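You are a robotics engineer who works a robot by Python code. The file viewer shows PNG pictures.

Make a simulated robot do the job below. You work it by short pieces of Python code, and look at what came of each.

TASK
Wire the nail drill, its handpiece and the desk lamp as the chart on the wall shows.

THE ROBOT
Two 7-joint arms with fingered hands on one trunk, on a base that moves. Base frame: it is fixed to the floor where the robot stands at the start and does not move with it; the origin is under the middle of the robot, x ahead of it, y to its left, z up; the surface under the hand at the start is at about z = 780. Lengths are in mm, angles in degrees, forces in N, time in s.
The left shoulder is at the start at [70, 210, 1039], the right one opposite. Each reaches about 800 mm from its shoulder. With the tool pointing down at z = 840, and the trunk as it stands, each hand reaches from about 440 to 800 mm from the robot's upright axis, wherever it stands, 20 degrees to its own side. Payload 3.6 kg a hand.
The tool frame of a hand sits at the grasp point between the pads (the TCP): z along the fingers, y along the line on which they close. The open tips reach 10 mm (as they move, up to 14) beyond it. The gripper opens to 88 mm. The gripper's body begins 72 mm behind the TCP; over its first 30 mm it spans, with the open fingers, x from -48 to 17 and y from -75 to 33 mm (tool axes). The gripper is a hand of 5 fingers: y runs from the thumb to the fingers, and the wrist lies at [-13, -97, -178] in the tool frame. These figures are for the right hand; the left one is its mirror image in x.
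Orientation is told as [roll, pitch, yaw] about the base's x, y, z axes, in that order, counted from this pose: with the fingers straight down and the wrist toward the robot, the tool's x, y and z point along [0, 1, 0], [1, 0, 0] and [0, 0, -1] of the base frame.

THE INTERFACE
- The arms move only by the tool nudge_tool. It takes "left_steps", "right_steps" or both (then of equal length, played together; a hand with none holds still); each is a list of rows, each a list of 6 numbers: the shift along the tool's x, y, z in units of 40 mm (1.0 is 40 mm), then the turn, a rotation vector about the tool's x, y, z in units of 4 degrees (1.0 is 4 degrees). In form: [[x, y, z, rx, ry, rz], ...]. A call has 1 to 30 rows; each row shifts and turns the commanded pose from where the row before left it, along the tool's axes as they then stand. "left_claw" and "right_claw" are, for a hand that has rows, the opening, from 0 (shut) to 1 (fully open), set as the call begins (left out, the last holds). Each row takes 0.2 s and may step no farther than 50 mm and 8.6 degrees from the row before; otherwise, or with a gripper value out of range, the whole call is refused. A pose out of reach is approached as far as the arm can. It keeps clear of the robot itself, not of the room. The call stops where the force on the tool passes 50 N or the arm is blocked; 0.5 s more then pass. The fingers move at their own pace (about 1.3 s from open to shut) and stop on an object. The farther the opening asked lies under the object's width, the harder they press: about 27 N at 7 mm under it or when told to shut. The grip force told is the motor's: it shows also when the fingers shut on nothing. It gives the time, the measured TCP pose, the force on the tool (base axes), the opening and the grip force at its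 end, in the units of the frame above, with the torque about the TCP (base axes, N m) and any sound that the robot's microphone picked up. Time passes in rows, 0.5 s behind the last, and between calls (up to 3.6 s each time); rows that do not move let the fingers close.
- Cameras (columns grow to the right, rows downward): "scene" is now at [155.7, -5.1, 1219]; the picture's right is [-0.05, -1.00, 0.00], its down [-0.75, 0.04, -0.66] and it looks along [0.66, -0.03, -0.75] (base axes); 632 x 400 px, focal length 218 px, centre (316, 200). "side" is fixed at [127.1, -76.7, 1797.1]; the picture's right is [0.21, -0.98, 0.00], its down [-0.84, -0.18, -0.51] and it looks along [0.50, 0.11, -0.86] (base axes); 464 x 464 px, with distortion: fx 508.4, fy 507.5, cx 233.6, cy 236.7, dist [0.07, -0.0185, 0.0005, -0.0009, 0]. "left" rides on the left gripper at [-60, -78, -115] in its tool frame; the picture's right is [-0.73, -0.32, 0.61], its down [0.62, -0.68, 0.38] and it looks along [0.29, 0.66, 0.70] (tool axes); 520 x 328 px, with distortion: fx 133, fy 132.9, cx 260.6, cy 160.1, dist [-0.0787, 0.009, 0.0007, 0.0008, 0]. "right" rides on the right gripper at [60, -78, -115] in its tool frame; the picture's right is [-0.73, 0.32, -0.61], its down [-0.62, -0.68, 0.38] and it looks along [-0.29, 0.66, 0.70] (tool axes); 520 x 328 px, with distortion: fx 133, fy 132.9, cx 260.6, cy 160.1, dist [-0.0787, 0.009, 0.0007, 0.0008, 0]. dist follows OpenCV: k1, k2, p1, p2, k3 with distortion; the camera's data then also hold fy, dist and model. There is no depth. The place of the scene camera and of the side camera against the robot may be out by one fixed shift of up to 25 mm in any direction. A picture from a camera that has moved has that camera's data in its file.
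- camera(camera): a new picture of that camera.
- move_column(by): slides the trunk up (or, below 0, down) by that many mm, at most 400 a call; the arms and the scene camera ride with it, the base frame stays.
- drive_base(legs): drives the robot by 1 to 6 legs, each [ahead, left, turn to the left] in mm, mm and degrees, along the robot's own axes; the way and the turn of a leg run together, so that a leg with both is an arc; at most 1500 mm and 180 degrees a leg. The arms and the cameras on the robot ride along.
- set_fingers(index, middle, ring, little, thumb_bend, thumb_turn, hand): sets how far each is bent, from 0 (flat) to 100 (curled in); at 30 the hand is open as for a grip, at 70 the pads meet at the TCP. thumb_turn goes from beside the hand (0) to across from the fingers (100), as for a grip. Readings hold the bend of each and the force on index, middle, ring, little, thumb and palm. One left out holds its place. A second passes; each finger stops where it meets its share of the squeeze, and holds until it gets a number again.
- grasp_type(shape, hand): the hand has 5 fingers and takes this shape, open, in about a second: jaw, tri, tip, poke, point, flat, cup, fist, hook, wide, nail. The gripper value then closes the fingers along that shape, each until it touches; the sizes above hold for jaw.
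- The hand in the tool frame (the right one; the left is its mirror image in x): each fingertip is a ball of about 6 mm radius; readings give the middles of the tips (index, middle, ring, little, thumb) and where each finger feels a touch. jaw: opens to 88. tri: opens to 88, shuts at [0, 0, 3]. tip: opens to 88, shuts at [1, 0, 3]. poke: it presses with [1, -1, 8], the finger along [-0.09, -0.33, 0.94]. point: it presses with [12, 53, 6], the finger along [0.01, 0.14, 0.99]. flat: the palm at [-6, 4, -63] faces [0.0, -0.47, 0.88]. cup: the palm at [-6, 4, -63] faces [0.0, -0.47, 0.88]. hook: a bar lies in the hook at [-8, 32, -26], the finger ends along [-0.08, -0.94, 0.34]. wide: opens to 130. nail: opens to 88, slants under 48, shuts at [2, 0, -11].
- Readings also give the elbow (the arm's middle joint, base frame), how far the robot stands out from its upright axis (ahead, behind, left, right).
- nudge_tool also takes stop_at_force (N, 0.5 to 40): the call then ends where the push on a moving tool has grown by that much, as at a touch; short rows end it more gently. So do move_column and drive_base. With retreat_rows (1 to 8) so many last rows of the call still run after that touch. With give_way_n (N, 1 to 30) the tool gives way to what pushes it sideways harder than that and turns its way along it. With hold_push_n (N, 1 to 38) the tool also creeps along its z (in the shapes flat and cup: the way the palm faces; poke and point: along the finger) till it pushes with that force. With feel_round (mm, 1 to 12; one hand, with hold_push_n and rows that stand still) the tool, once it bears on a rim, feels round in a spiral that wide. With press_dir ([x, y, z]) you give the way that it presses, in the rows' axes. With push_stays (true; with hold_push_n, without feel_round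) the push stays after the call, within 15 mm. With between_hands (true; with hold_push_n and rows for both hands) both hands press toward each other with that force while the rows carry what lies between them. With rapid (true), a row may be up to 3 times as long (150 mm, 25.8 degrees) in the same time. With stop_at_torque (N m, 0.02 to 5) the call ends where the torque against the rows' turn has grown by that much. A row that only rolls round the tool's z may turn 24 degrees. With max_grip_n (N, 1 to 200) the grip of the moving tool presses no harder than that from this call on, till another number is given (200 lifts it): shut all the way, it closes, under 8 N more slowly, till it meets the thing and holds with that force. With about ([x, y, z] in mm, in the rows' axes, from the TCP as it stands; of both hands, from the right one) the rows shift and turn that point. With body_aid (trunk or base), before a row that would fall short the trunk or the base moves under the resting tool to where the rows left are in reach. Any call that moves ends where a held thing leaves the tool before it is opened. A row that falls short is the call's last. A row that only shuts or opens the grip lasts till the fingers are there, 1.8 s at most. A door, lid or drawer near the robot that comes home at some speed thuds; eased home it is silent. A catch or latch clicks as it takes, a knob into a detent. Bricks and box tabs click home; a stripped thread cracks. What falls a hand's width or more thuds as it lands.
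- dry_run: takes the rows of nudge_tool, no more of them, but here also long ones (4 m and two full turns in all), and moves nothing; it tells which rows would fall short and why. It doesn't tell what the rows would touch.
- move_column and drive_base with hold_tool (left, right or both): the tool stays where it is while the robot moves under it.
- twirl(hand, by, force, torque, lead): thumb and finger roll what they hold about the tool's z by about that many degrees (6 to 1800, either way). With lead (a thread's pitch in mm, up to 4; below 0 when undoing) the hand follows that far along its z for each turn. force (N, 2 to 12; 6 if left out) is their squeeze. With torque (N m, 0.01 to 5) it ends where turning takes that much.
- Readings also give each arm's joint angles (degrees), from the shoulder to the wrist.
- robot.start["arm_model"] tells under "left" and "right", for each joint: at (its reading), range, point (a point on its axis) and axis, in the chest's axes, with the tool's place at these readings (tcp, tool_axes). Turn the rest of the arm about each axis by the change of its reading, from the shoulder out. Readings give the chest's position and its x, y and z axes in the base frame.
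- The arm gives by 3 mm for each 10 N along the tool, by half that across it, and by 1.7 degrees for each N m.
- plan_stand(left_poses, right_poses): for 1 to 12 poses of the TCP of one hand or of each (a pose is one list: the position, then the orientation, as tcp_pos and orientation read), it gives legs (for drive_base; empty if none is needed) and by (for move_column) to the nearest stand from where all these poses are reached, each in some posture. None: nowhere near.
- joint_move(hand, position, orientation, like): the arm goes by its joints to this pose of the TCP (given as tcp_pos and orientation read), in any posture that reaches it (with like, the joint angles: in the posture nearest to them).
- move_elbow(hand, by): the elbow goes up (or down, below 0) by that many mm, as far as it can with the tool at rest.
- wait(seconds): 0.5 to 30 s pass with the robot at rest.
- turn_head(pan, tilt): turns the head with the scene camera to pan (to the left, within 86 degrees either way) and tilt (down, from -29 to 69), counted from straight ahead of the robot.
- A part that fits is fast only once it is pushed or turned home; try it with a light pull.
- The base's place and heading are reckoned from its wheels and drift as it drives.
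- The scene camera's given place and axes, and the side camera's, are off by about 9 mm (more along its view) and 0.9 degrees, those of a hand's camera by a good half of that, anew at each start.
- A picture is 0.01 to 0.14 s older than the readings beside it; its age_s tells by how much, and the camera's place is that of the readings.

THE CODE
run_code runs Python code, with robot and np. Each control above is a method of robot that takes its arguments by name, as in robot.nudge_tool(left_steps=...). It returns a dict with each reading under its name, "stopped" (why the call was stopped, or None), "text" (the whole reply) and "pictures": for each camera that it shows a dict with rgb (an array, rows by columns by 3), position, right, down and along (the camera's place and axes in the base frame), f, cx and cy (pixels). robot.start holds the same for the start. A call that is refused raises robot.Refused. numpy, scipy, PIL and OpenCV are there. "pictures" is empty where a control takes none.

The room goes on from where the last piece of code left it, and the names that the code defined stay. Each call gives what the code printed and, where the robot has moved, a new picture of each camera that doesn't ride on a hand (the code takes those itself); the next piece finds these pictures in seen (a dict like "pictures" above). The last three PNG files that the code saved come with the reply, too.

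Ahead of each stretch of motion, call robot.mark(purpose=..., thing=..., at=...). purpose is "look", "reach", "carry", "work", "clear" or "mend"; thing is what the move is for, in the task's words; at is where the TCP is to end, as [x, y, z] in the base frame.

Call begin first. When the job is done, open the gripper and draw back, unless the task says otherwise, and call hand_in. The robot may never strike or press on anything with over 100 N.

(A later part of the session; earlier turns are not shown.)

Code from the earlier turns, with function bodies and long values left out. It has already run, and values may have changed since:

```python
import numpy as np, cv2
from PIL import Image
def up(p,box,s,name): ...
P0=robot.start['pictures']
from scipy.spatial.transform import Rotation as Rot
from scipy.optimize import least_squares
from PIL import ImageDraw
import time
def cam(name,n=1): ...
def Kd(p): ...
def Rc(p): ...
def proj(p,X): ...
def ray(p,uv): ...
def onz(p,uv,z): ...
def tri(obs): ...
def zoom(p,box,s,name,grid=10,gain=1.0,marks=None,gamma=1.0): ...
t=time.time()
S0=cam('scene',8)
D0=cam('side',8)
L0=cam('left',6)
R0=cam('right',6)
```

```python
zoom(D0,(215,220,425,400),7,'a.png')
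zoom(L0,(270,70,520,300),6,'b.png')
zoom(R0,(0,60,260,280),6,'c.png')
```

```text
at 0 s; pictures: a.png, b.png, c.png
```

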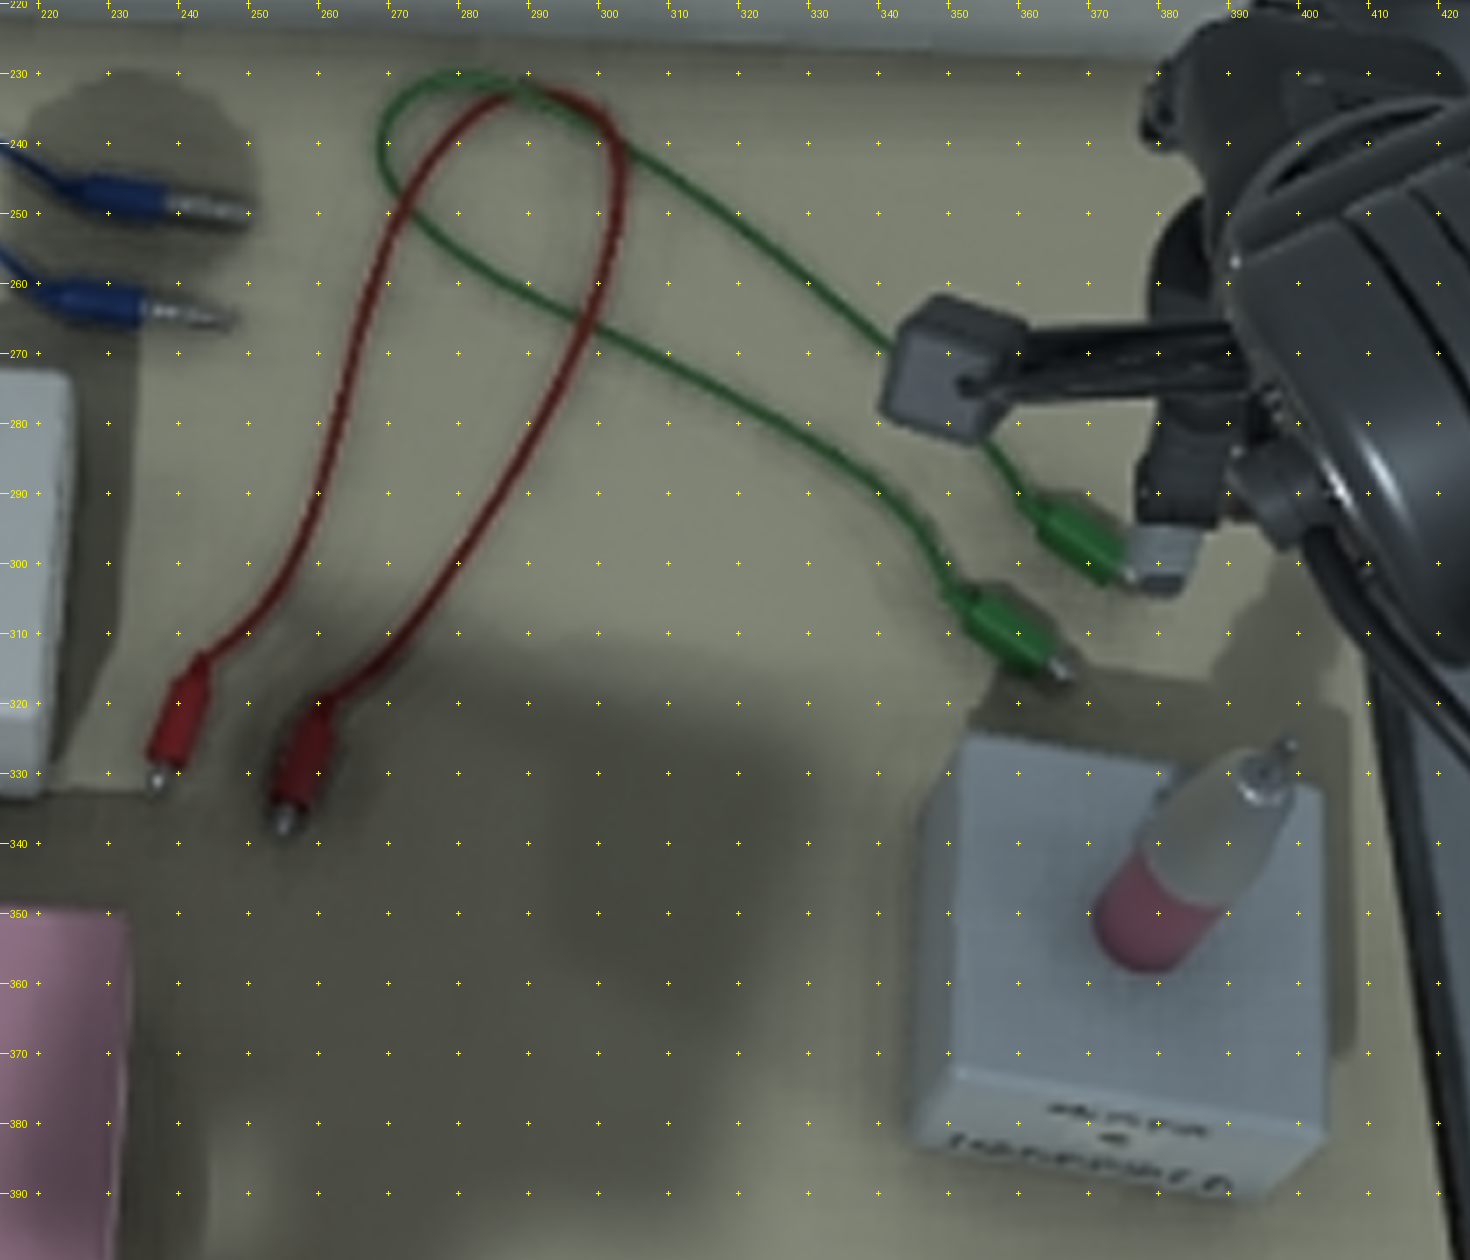

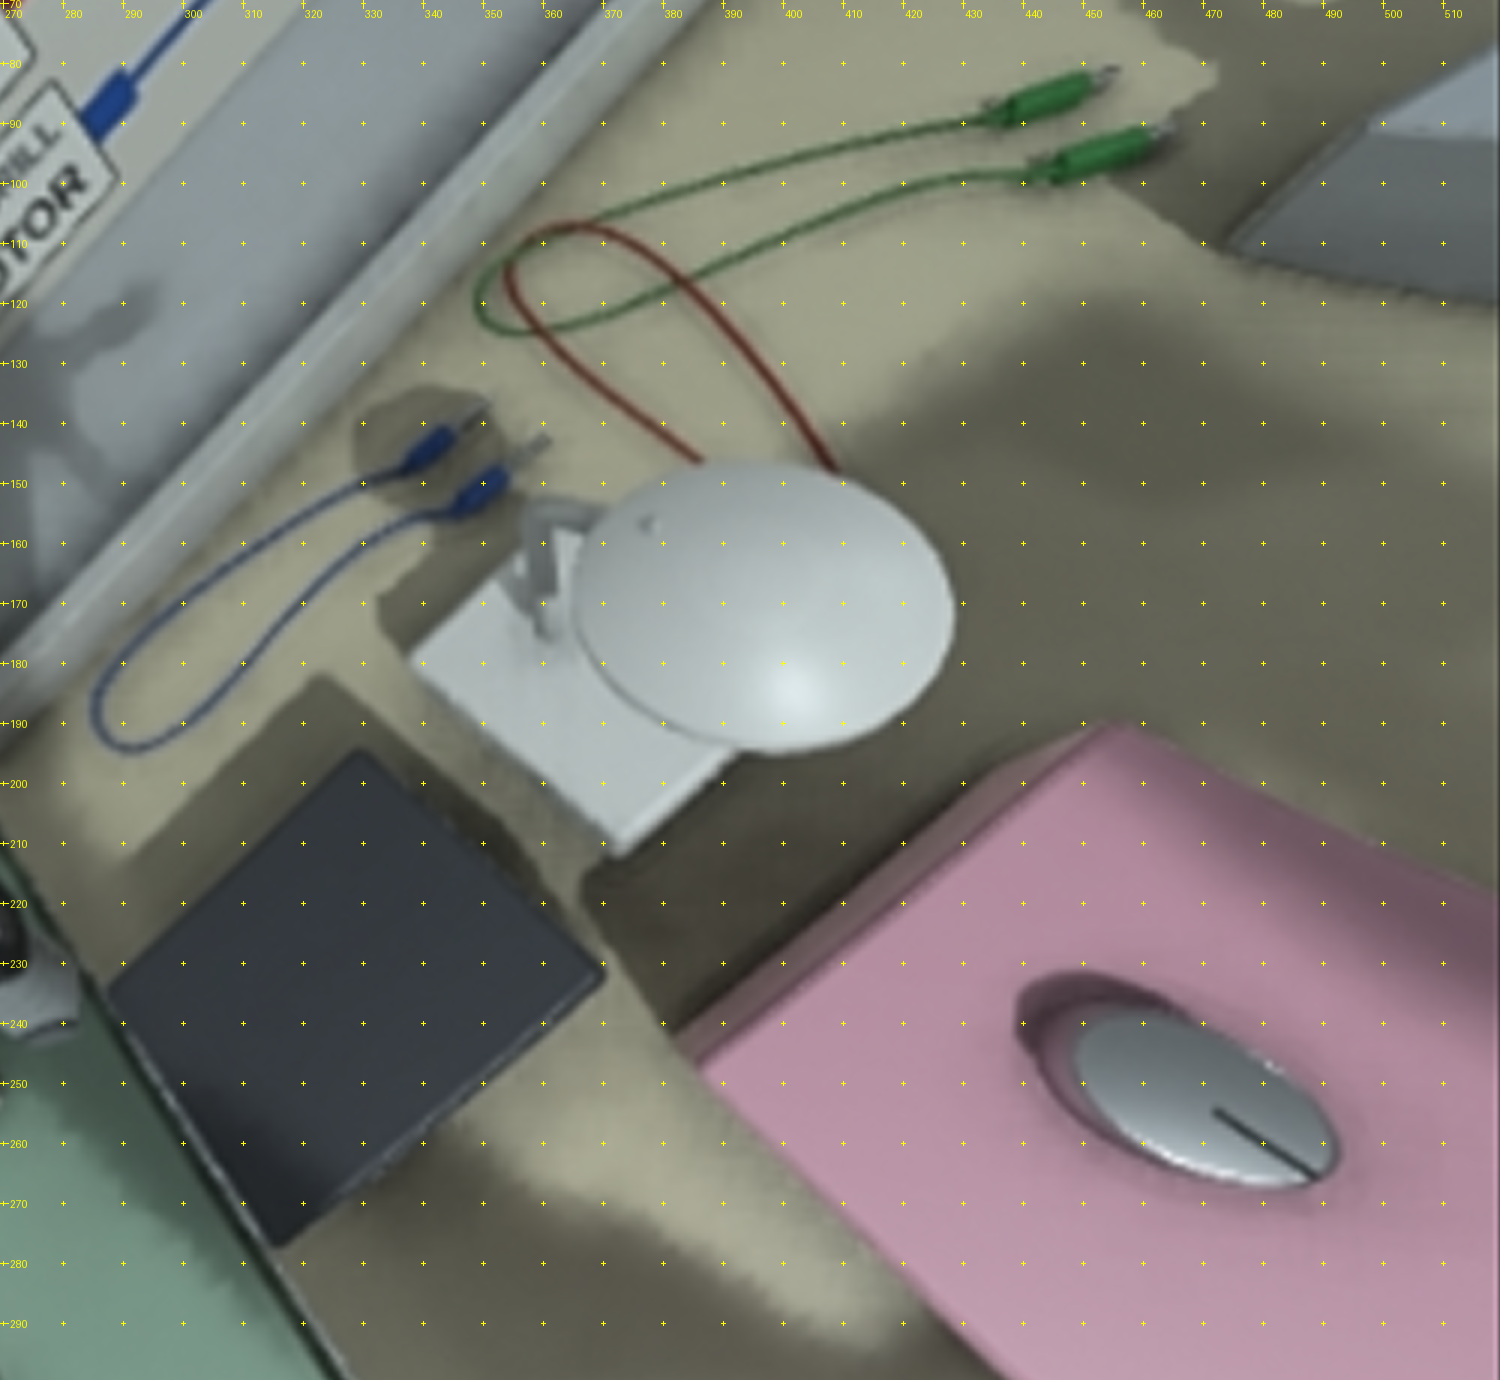

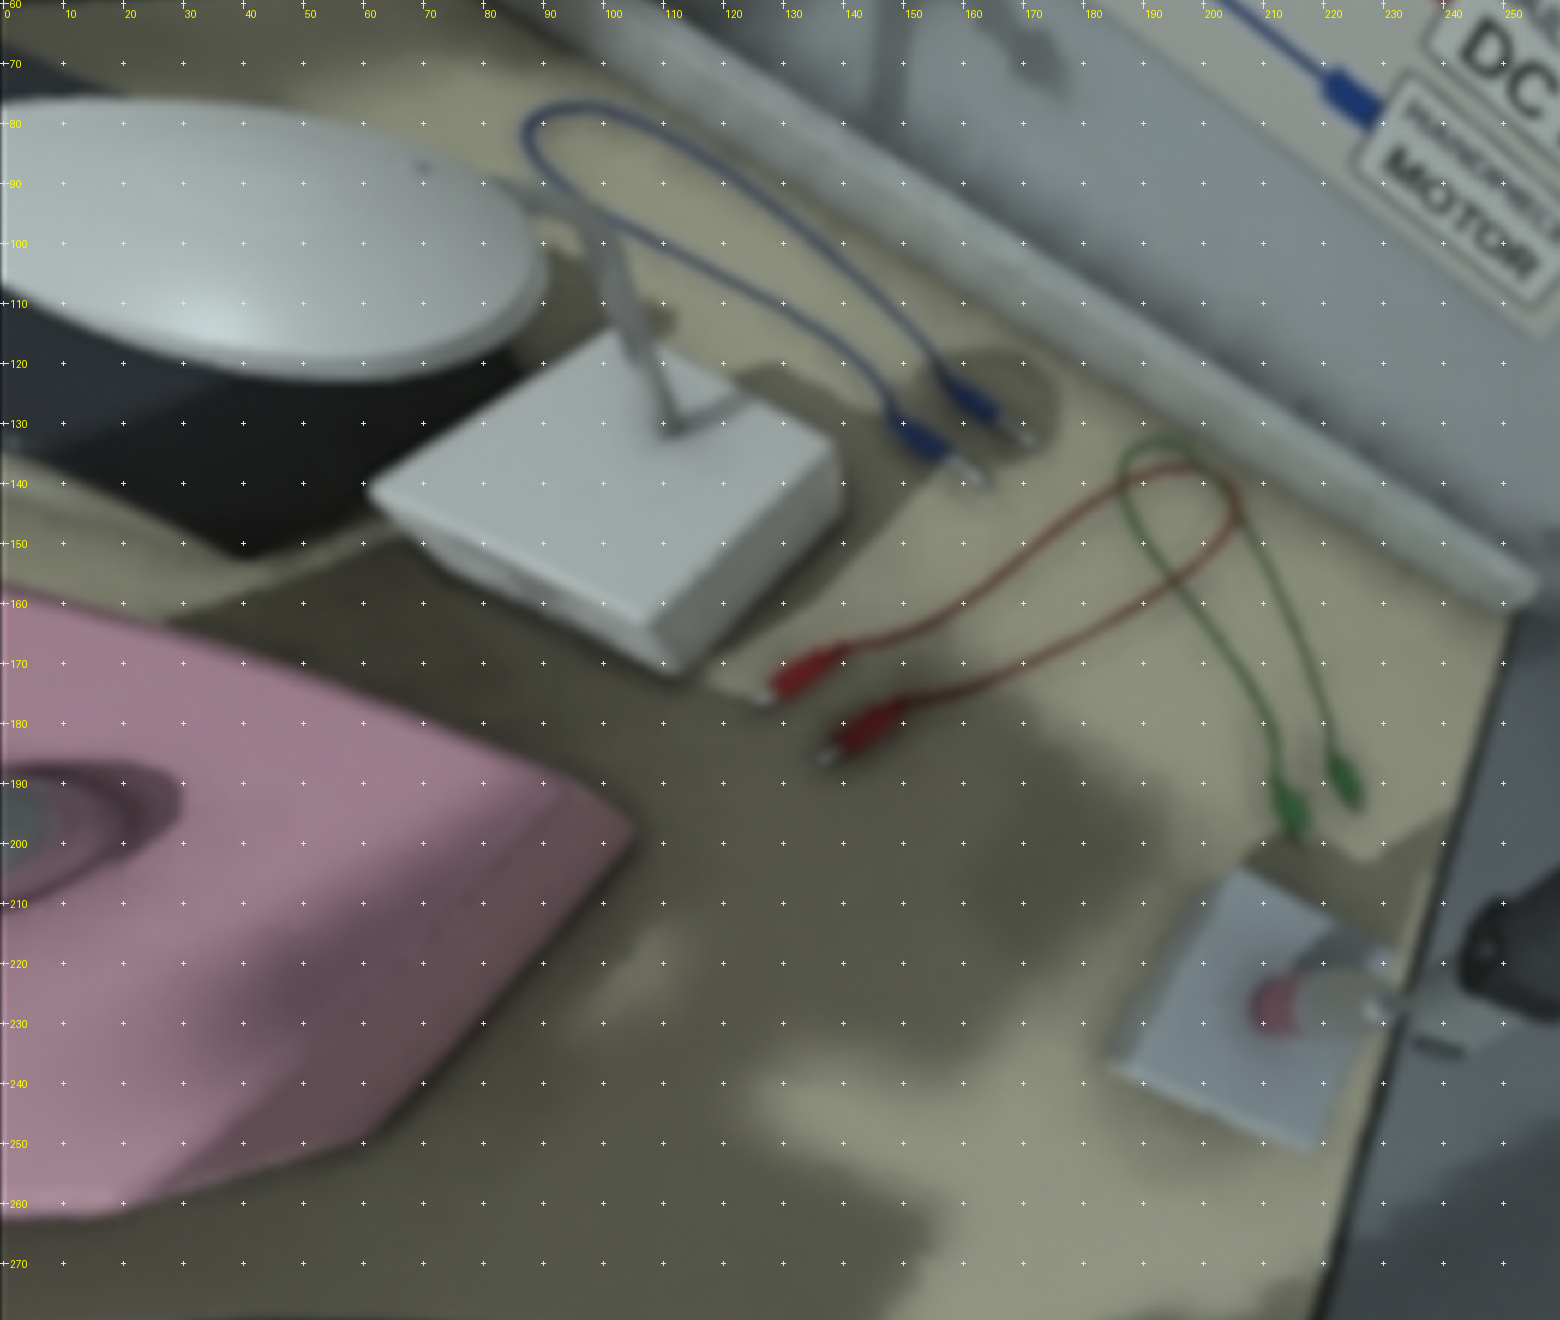

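```python
OBS={}
OBS['S0']=(S0,{'pack.tFL':(142.5,229.5),'pack.tBL':(155.5,187.3),'pack.tBR':(232.5,175.3),'pack.tFR':(232.3,213),'pack.bFL':(164,249.5),
'lamp.tFL':(253,204.5),'lamp.tFR':(297,198.3),'lamp.tBL':(252.5,172),'lamp.tBR':(291.5,167.3),
'drill.tBL':(229.3,226),'drill.tBR':(315.3,213),'drill.tFR':(329.5,266.3),'drill.tFL':(226,286.5),'drill.bFL':(241,303),'drill.bFR':(327.5,286),
'hp.tBL':(401,178.5),'hp.tFL':(417.5,209.5),'hp.tFR':(460.5,206),'hp.bFL':(408.5,227),'hp.bFR':(446,223),'hp.bBL':(394.5,196),
'pack:usb':(168.7,238.6),'pack:12':(196.8,233.3),'pack:24':(223.8,228.1),'lamp:pw':(277.2,209.2),'drill:dc':(250.8,294.1),'drill:ped':(282.2,287.8),'drill:mot':(312.6,281.6),'hp:mot':(434.7,215.8),
'r1':(312.5,204.8),'r2':(327.9,205),'b2':(292.5,161.7),'g2':(398.8,170.5),'g1':(395.7,179)})
OBS['D0']=(D0,{'pack.tFL':(60.5,326.5),'pack.tBL':(71.7,271.7),'pack.tBR':(154.5,273.7),'pack.tFR':(147.8,327.5),'pack.bFL':(73,342),'pack.bFR':(153.5,341.5),
'lamp.tFL':(170.7,318.5),'lamp.tFR':(220.7,321),'lamp.tBR':(224.7,272.5),'lamp.bFL':(174,331),'lamp.bFR':(220.3,333.3),
'drill.tBL':(143.2,345.2),'drill.tBR':(233,349.7),'drill.tFR':(228,415.5),'drill.tFL':(132.5,409),'drill.bFL':(140,420),'drill.bFR':(228.7,425.5),
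'hp.tBL':(351.7,324),'hp.tFL':(350.8,372.7),'hp.tFR':(404,381.5),'hp.tBR':(403.7,332),'hp.bFL':(345,382.7),'hp.bFR':(394,391),
'pack:usb':(80.2,335),'pack:12':(108.2,335.6),'pack:24':(136,336.1),'lamp:pw':(196,325.6),'hp:mot':(373.7,382.2),
'r1':(239.8,322.7),'r2':(257.8,329),'b2':(232,247.7),'b1':(228.8,262.7),'g2':(369.5,297),'g1':(358.5,310)})
OBS['L0']=(L0,{'pack.tBL':(287.5,234.5),'pack.tBR':(329.5,194),'pack.tFR':(370.5,232),'pack.tFL':(315.7,277.7),'lamp.tBL':(337.5,179),'lamp.tFL':(372.5,212.5),
'drill.tBL':(385.5,248),'drill.tBR':(455,188.5),'hp.tBL':(496.5,91),'hp.bBL':(473,110.5),'b2':(341.5,143.7),'b1':(350.5,150.5),'g2':(444.7,85.3),'g1':(454,94.7)})
OBS['R0']=(R0,{'lamp.tFL':(60.5,141),'lamp.tFR':(107,163.5),'lamp.tBR':(138.5,133.5),'lamp.bFR':(112,172.3),'drill.tBR':(93,190),'drill.tFR':(19,262),'drill.bBR':(106,197.5),'drill.bFR':(61,249),
'pack.bFR':(40,153),'hp.tBL':(206,203),'hp.tFL':(186,238),'hp.tFR':(218.5,251.5),'r1':(133.5,171.7),'r2':(143.7,181.3),'b2':(162,125.8),'b1':(153.3,132.8),'g2':(223.7,190),'g1':(214.3,194.5)})
PAR={'zt':np.array([780.]),'shift':np.zeros(3)}
for c in ['scene','side','left','right']: PAR['cam_'+c]=np.zeros(6)
# box: front-face centre x,y, yaw(deg), w, d, h
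PAR['pack']=np.array([480,210,10,170,130,80.]);PAR['lamp']=np.array([520,60,10,100,100,70.]);PAR['drill']=np.array([330,40,10,170,130,80.]);PAR['hp']=np.array([480,-300,5,100,100,70.])
for s in ['pack:usb','pack:12','pack:24','lamp:pw','drill:dc','drill:ped','drill:mot','hp:mot']: PAR[s]=np.array([0,45.])
for s in ['r1','r2','b1','b2','g1','g2']: PAR[s]=np.array([600,0,786.])
def corr(p,par=None):
    par=PAR if par is None else par
    c=par['cam_'+p['name']]; R=Rc(p); q=dict(p)
    q['position']=p['position']+R@c[:3]
    if p['name'] in('scene','side'): q['position']=q['position']+par['shift']
    R2=R@Rot.from_rotvec(np.radians(c[3:])).as_matrix()
    q['right'],q['down'],q['along']=R2.T; return q
def axes(b):
    a=np.radians(b[2]); return np.array([np.cos(a),np.sin(a),0]),np.array([-np.sin(a),np.cos(a),0])
def pt(n,par=None):
    par=PAR if par is None else par
    if '.' in n:
        o,c=n.split('.'); b=par[o]; f,l=axes(b)
        return np.array([b[0],b[1],par['zt'][0]+(b[5] if c[0]=='t' else 0)])+f*(b[4] if c[1]=='B' else 0)+l*b[3]/2*(1 if c[2]=='L' else -1)
    if ':' in n:
        b=par[n.split(':')[0]]; f,l=axes(b); s=par[n]
        return np.array([b[0],b[1],par['zt'][0]+s[1]])+l*s[0]
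    return par[n]
EXTRA=[]
def BA(verbose=True):
    keys=list(PAR); sz=[len(PAR[k]) for k in keys]
    def un(x):
        o={};i=0
        for k,n in zip(keys,sz): o[k]=x[i:i+n]; i+=n
        return o
    def res(x,det=False):
        par=un(x); r=[]; D={}
        for k,(p,ob) in OBS.items():
            q=corr(p,par); ns=list(ob)
            e=proj(q,[pt(n,par) for n in ns])-np.array([ob[n][:2] for n in ns])
            sg=np.array([ob[n][2] if len(ob[n])>2 else (0.3 if ':' in n else 0.7) for n in ns])
            r.append((e/sg[:,None]).ravel()); D[k]=dict(zip(ns,e))
        r.append(par['shift']/12)
        for c in['scene','side']: r.append(par['cam_'+c]/np.array([5,5,8,.6,.6,.6]))
        for c in['left','right']: r.append(par['cam_'+c]/np.array([3,3,4.5,.35,.35,.35]))
        r.append([(par['zt'][0]-780)/10])
        for s in['r1','r2','b1','b2','g1','g2']: r.append([(par[s][2]-par['zt'][0]-6)/2])
        for s in['drill:dc','drill:ped']: r.append([(par[s][1]-par['drill:mot'][1])/.2])
        for s in['pack:usb','pack:12']: r.append([(par[s][1]-par['pack:24'][1])/.2])
        for f in EXTRA: r.append(np.atleast_1d(f(par)))
        return D if det else np.concatenate(r)
    s=least_squares(res,np.concatenate([PAR[k] for k in keys]),loss='soft_l1',f_scale=2,x_scale='jac')
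    PAR.update({k:v.copy() for k,v in un(s.x).items()})
    sd=un(np.sqrt(np.diag(np.linalg.pinv(s.jac.T@s.jac))))
    if verbose:
        for k in keys: print(k,PAR[k].round(1),sd[k].round(1))
        for k,d in res(s.x,True).items():
            print(k,'rms',np.sqrt(np.mean(np.square(list(d.values())))).round(2),{n:e.round(1).tolist() for n,e in d.items() if np.abs(e).max()>1.2})
np.set_printoptions(suppress=True,linewidth=160)
BA()
for s in PAR:
    if ':' in s: print(s,pt(s).round(1))
for o in['pack','lamp','drill','hp']: print(o,[pt(o+'.t'+c).round(0).tolist() for c in['FL','FR','BR','BL']])
```

```text
zt [778.8] [5.8]
shift [ 2.5 -3.9 -1.5] [6.  5.1 5.7]
cam_scene [-3.1  0.3  3.8 -0.3  0.2 -0.1] [4.1 4.2 5.6 0.3 0.2 0.2]
cam_side [ 3.6  0.5 -3.9  0.4  0.1 -0.2] [4.4 4.2 6.4 0.3 0.3 0.2]
cam_left [ 2.4  0.9 -0.2 -0.2  0.2  0.3] [2.8 2.6 3.3 0.3 0.3 0.2]
cam_right [ 0.6 -2.6 -1.9 -0.1 -0.1  0. ] [2.6 2.8 3.2 0.3 0.3 0.2]
pack [423.9 232.3  11.1 167.1 117.3  81.9] [3.3 3.7 0.3 2.  1.6 1.8]
lamp [481.3  67.2   8.5  98.4 108.9  65.4] [3.2 2.9 0.4 1.3 1.7 1.6]
drill [301.9  45.4   8.9 168.4 117.5  86.9] [3.3 2.8 0.3 1.9 1.4 1.7]
hp [ 445.5 -291.7    3.4   97.8   99.3   65. ] [3.4 4.1 0.4 1.4 1.4 1.4]
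pack:usb [57.3 37.2] [0.9 1.6]
pack:12 [ 1.7 37.1] [0.7 1.6]
pack:24 [-53.7  37.2] [0.9 1.6]
lamp:pw [ 0.3 37. ] [0.7 1.6]
drill:dc [57.1 33.4] [1.  1.8]
drill:ped [ 1.4 33.4] [0.7 1.8]
drill:mot [-54.6  33.4] [1.  1.8]
hp:mot [-1.2 36.3] [0.8 1.6]
r1 [518.4 -16.7 783.9] [3.6 2.9 6.1]
r2 [513.  -56.1 784.9] [3.6 3.  6.1]
b1 [652.2  37.3 785.3] [4.4 3.1 6.1]
b2 [692.2  39.  785.1] [4.7 3.1 6.1]
g1 [ 599.4 -256.9  786.5] [4.1 4.1 6.1]
g2 [ 635.7 -277.2  785.6] [4.4 4.3 6.1]
S0 rms 0.35 {'drill.tBR': [0.1, -1.2], 'drill.bFR': [-0.1, -1.3]}
D0 rms 0.42 {}
L0 rms 0.6 {'lamp.tFL': [0.3, -2.3]}
R0 rms 0.51 {'drill.tBR': [1.5, 0.5], 'drill.bFR': [-1.3, 0.3]}
pack:usb [412.8 288.5 816. ]
pack:12 [423.6 234.  816. ]
pack:24 [434.3 179.6 816. ]
lamp:pw [481.3  67.5 815.8]
drill:dc [293.  101.9 812.3]
drill:ped [301.7  46.9 812.2]
drill:mot [310.4  -8.5 812.2]
hp:mot [ 445.6 -293.   815.1]
pack [[408.0, 314.0, 861.0], [440.0, 150.0, 861.0], [555.0, 173.0, 861.0], [523.0, 337.0, 861.0]]
lamp [[474.0, 116.0, 844.0], [489.0, 19.0, 844.0], [596.0, 35.0, 844.0], [582.0, 132.0, 844.0]]
drill [[289.0, 129.0, 866.0], [315.0, -38.0, 866.0], [431.0, -20.0, 866.0], [405.0, 147.0, 866.0]]
hp [[443.0, -243.0, 844.0], [448.0, -341.0, 844.0], [548.0, -335.0, 844.0], [542.0, -237.0, 844.0]]
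at 0 s; pictures: none, as the robot has not moved
```

```python
cS,cD,cL,cR=[corr(p) for p in (S0,D0,L0,R0)]
def ortho(p,z,x0,x1,y0,y1,s,name=None,gain=1.3,grid=50):
    xs=np.arange(x1,x0,-1/s); ys=np.arange(y1,y0,-1/s)
    Y,X=np.meshgrid(ys,xs)
    uv=proj(p,np.c_[X.ravel(),Y.ravel(),np.full(X.size,z)]).astype(np.float32).reshape(X.shape+(2,))
    o=cv2.remap(p.get('rgbf',p['rgb']).astype(np.float32),uv[...,0],uv[...,1],cv2.INTER_CUBIC)
    im=Image.fromarray(np.clip(o*gain,0,255).astype(np.uint8)); d=ImageDraw.Draw(im)
    for x in range(int(np.ceil(x0/grid)*grid),int(x1),grid):
        d.text((2,(x1-x)*s-5),str(x),fill=(255,255,0))
        for y in range(int(np.ceil(y0/grid)*grid),int(y1),grid):
            u,v=(y1-y)*s,(x1-x)*s; d.line([(u-2,v),(u+2,v)],fill=(255,255,0)); d.line([(u,v-2),(u,v+2)],fill=(255,255,0))
    for y in range(int(np.ceil(y0/grid)*grid),int(y1),grid): d.text(((y1-y)*s-8,2),str(y),fill=(255,255,0))
    for o in['pack','lamp','drill','hp']:
        c=[pt(o+'.b'+k) for k in['FL','FR','BR','BL','FL']]
        d.line([((y1-a[1])*s,(x1-a[0])*s) for a in c],fill=(0,255,255))
    if name: im.save(name)
    return im
ortho(cD,782,150,850,-450,420,1.7,'a.png')
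print('head centre',tri([(cS,(262,137)),(cD,(190.7,279)),(cL,(397,170))]))
print('head mark',tri([(cD,(192,263.3)),(cL,(377.3,156.7)),(cR,(70,87))]))
print('elbow',tri([(cD,(194.7,257.5)),(cL,(358.5,154)),(cR,(98,95))]))
print('stem foot',tri([(cS,(272.7,178.3)),(cL,(360.5,175)),(cR,(111,131.5))]))
print('hp top',tri([(cS,(454.5,150)),(cD,(395,330.5)),(cR,(229,227.5))]))
print('hp tip',tri([(cS,(462,138)),(cD,(398.7,326))]))
print('knob',tri([(cS,(275,241.5)),(cD,(184,377.3)),(cL,(470,252))]))
for uv in[(116,363),(502,267),(171,164),(395,134)]: print(onz(cS,uv,779))
print('base front',onz(cS,(315,364),250),onz(cS,(315,364),300))
print('wall',tri([(cS,(219,84)),(cD,(153,150)),(cL,(261,137))]),tri([(cS,(369,71)),(cD,(359,156)),(cR,(257,116))]))
zoom(S0,(0,0,632,400),2,'b.png',grid=50)
```

```text
head centre (array([ 490.69095188,   67.4803671 , 1005.54141292]), array([ 0.85600098, -1.34756874,  0.32191009,  1.30652555, -0.83616294,  0.78687628]))
head mark (array([ 520.6390551 ,   71.67649688, 1013.36286449]), array([ 0.8100618 , -0.53964956, -0.5143361 , -0.10185765, -0.68056023,  0.66696659]))
elbow (array([554.65204192,  77.53763671, 973.80423654]), array([ 1.13516501, -1.18212505, -0.12580208,  0.87335932, -0.63844654,  0.46794333]))
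stem foot (array([555.99571671,  79.23208355, 844.05769423]), array([ 0.13800487,  0.23848581,  0.08683619, -0.04628422, -0.00905367, -0.36113416]))
hp top (array([ 493.6461486 , -290.17185914,  962.10015714]), array([ 0.09846081, -0.01348435, -0.36765317,  0.34435574,  0.51168302, -0.26395823]))
hp tip (array([ 491.71187084, -289.43360139,  989.76084738]), array([ 0.05929792,  0.04711051, -0.03878778, -0.05704606]))
knob (array([358.10940311,  53.27847411, 881.42490749]), array([ 0.63279783, -0.55105201,  0.20416651,  0.19162248, -0.39166999,  0.78556541]))
[207.70142843 310.73587284 779.        ]
[ 333.73409053 -406.40290111  779.        ]
[704.96250035 412.14323341 779.        ]
[ 838.03239932 -325.84180835  779.        ]
base front [226.99217455  -9.08941261 250.        ] [223.55273103  -8.92869374 300.        ]
wall (array([778.93588074, 223.784143  , 979.65803027]), array([-2.13537717,  0.31571841,  1.60798329, -0.40109152,  0.73291589,  0.2493079 ])) (array([ 850.71990004, -193.48596316,  982.71962531]), array([-0.69621049, -0.25531045,  0.20157012,  0.20685343,  0.2856792 ,  0.33068164]))
at 0 s; pictures: a.png, b.png
```

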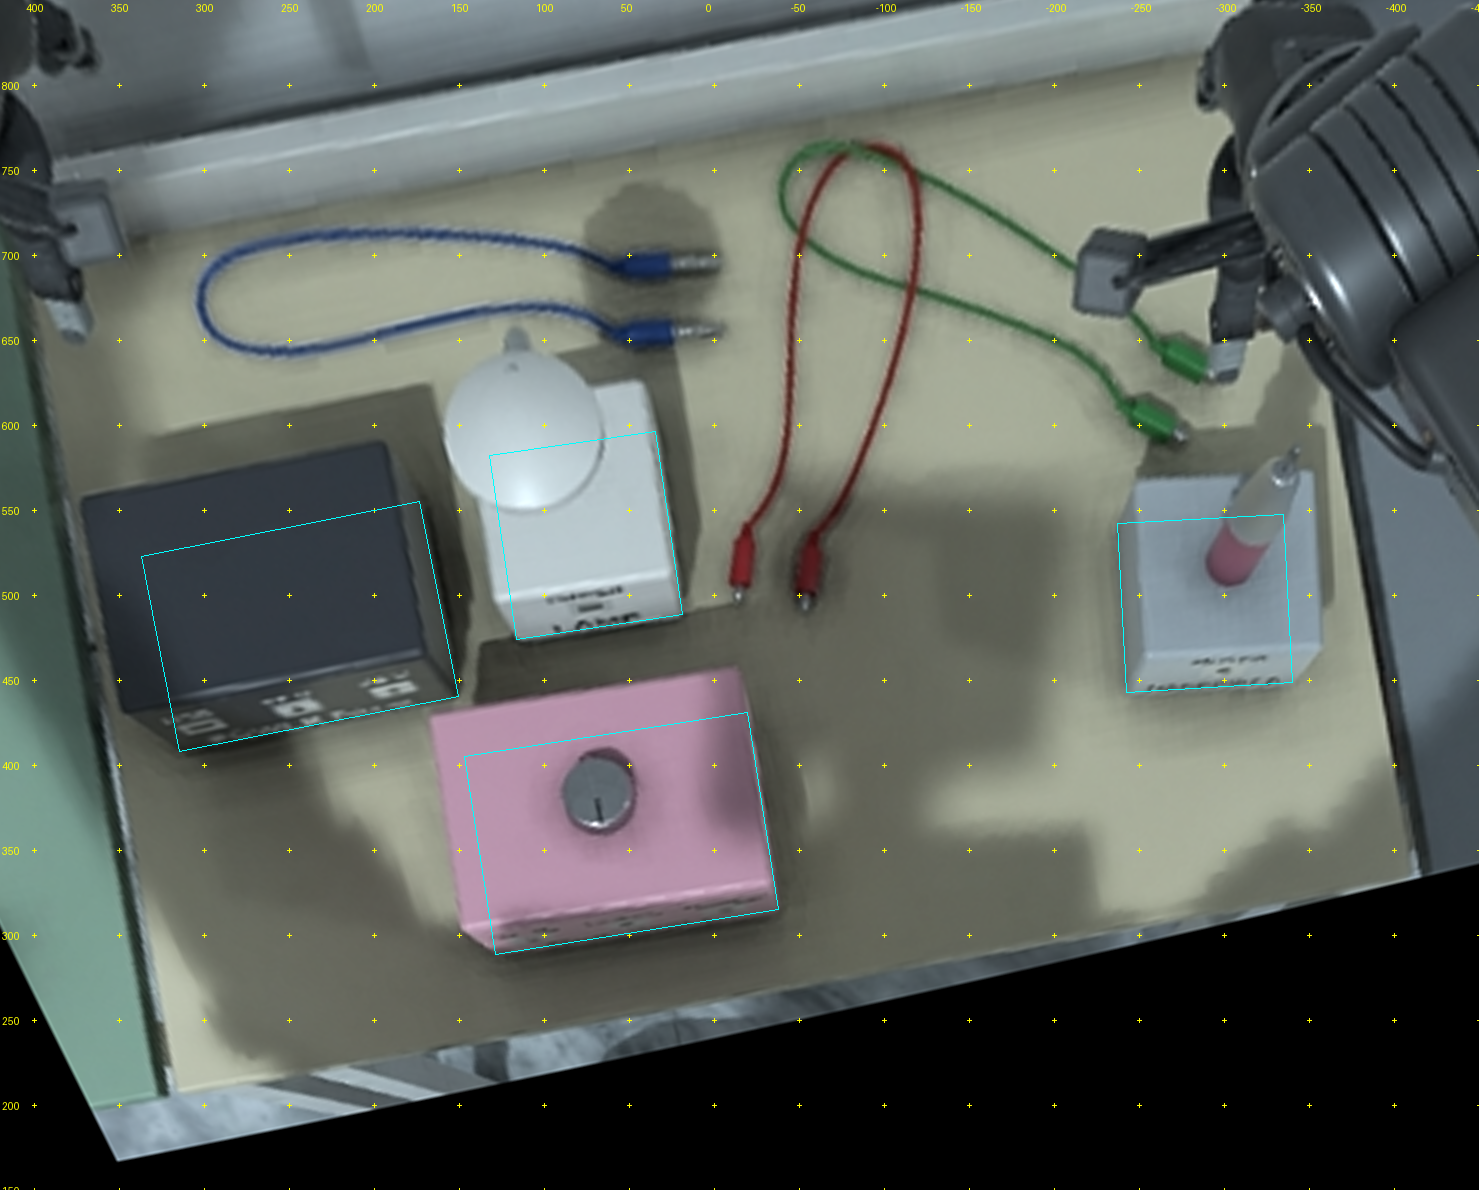

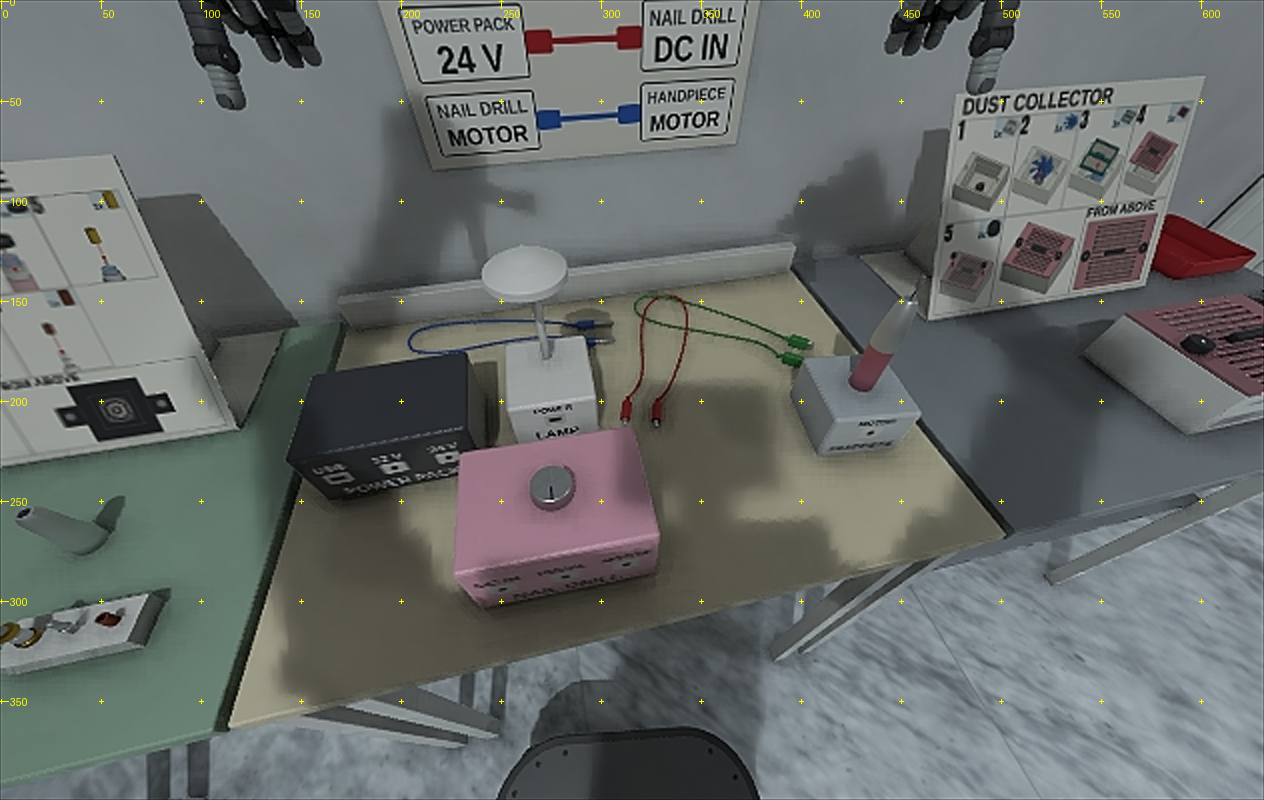

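```python
AM=robot.start['arm_model']
B0=np.array([[0,1,0],[1,0,0],[0,0,-1.]]).T
def o2R(o): return Rot.from_euler('xyz',o,degrees=True).as_matrix()@B0
def R2o(R): return Rot.from_matrix(R@B0.T).as_euler('xyz',degrees=True)
def rod(a,t):
    K=np.array([[0,-a[2],a[1]],[a[2],0,-a[0]],[-a[1],a[0],0]]); return np.eye(3)+np.sin(t)*K+(1-np.cos(t))*K@K
AMn={h:dict(at=np.array(m['at']),rng=np.array(m['range']),P=np.array(m['point']),A=np.array(m['axis'])/np.linalg.norm(m['axis'],axis=1)[:,None],tcp=np.array(m['tcp']),T=np.array(m['tool_axes']).T) for h,m in AM.items()}
def fk(h,q,chest=(np.zeros(3),np.eye(3))):
    m=AMn[h]; R=chest[1].copy(); t=chest[0].copy(); pts=[]; ax=[]
    for i in range(7):
        pts.append(R@m['P'][i]+t); ax.append(R@m['A'][i])
        Ri=rod(m['A'][i],np.radians(q[i]-m['at'][i])); t=t+R@(m['P'][i]-Ri@m['P'][i]); R=R@Ri
    return R@m['tcp']+t,R@m['T'],np.array(pts),np.array(ax)
ST={k:v for k,v in robot.start.items() if k not in('pictures','arm_model')}
def chest(st=None):
    st=ST if st is None else st
    return np.array(st['chest position']),np.array(st['chest axes']).T
for h in['left','right']:
    p,R,pts,ax=fk(h,ST[h+'_joint angles'],chest()); print(h,p,R2o(R)); print('in tool',((pts-p)@R).round(0)); print((ax@R).round(2))
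    print(np.linalg.norm(np.diff(pts,axis=0),axis=1))
p,R,pts,ax=fk('right',ST['right_joint angles'],chest()); p2,R2,pts2,_=fk('left',ST['left_joint angles'],chest())
tips=[np.array(ST[h+'_tcp_pos'])+np.array(ST[h+'_fingertips'])@o2R(ST[h+'_orientation']).T for h in['left','right']]
allp=np.vstack([pts[3:],pts2[3:],p,p2]+tips+[L0['position'],R0['position']])
zoom(D0,(324,200,464,400),7,'a.png',marks=proj(cD,allp),gain=1.6)
zoom(D0,(0,120,140,260),7,'b.png',marks=proj(cD,allp),gain=1.6)
a=zoom(S0,(80,0,170,60),9,None,marks=proj(cS,allp),gain=1.6); b=zoom(S0,(430,0,520,60),9,None,marks=proj(cS,allp),gain=1.6)
Image.fromarray(np.hstack([a,b])).save('c.png')
```

```text
left [ 525.95822456  209.11954585 1142.72763511] [-0.06043095 -0.15959092  0.03177875]
in tool [[ -66. -456.  101.]
 [   1. -456.  101.]
 [  57. -429.   33.]
 [ 168. -340. -130.]
 [ 130. -255. -160.]
 [  13.  -97. -178.]
 [  13.  -64. -134.]]
[[-1.   -0.    0.  ]
 [-0.    0.93  0.38]
 [-0.6  -0.3   0.74]
 [ 0.57  0.49  0.66]
 [ 0.59 -0.8   0.09]
 [-0.76 -0.52  0.39]
 [-0.   -0.6  -0.8 ]]
[ 67.9         91.99303595 216.75405884  97.6125637  198.00988533  55.02132327]
right [ 504.42422069 -225.00560757 1150.81245807] [ 0.0398704  -0.09866823 -0.05805973]
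in tool [[  82. -435.  110.]
 [  14. -435.  110.]
 [ -42. -416.   39.]
 [-158. -347. -130.]
 [-122. -261. -161.]
 [ -13.  -97. -178.]
 [ -13.  -64. -134.]]
[[-1.    0.   -0.  ]
 [-0.   -0.97 -0.26]
 [-0.61  0.21 -0.77]
 [ 0.62 -0.48 -0.62]
 [ 0.55  0.83 -0.09]
 [ 0.79 -0.49  0.37]
 [-0.    0.6   0.8 ]]
[ 67.9         92.02873596 216.68003399  97.71271117 198.03551236  54.96085861]
at 0 s; pictures: a.png, b.png, c.png
```

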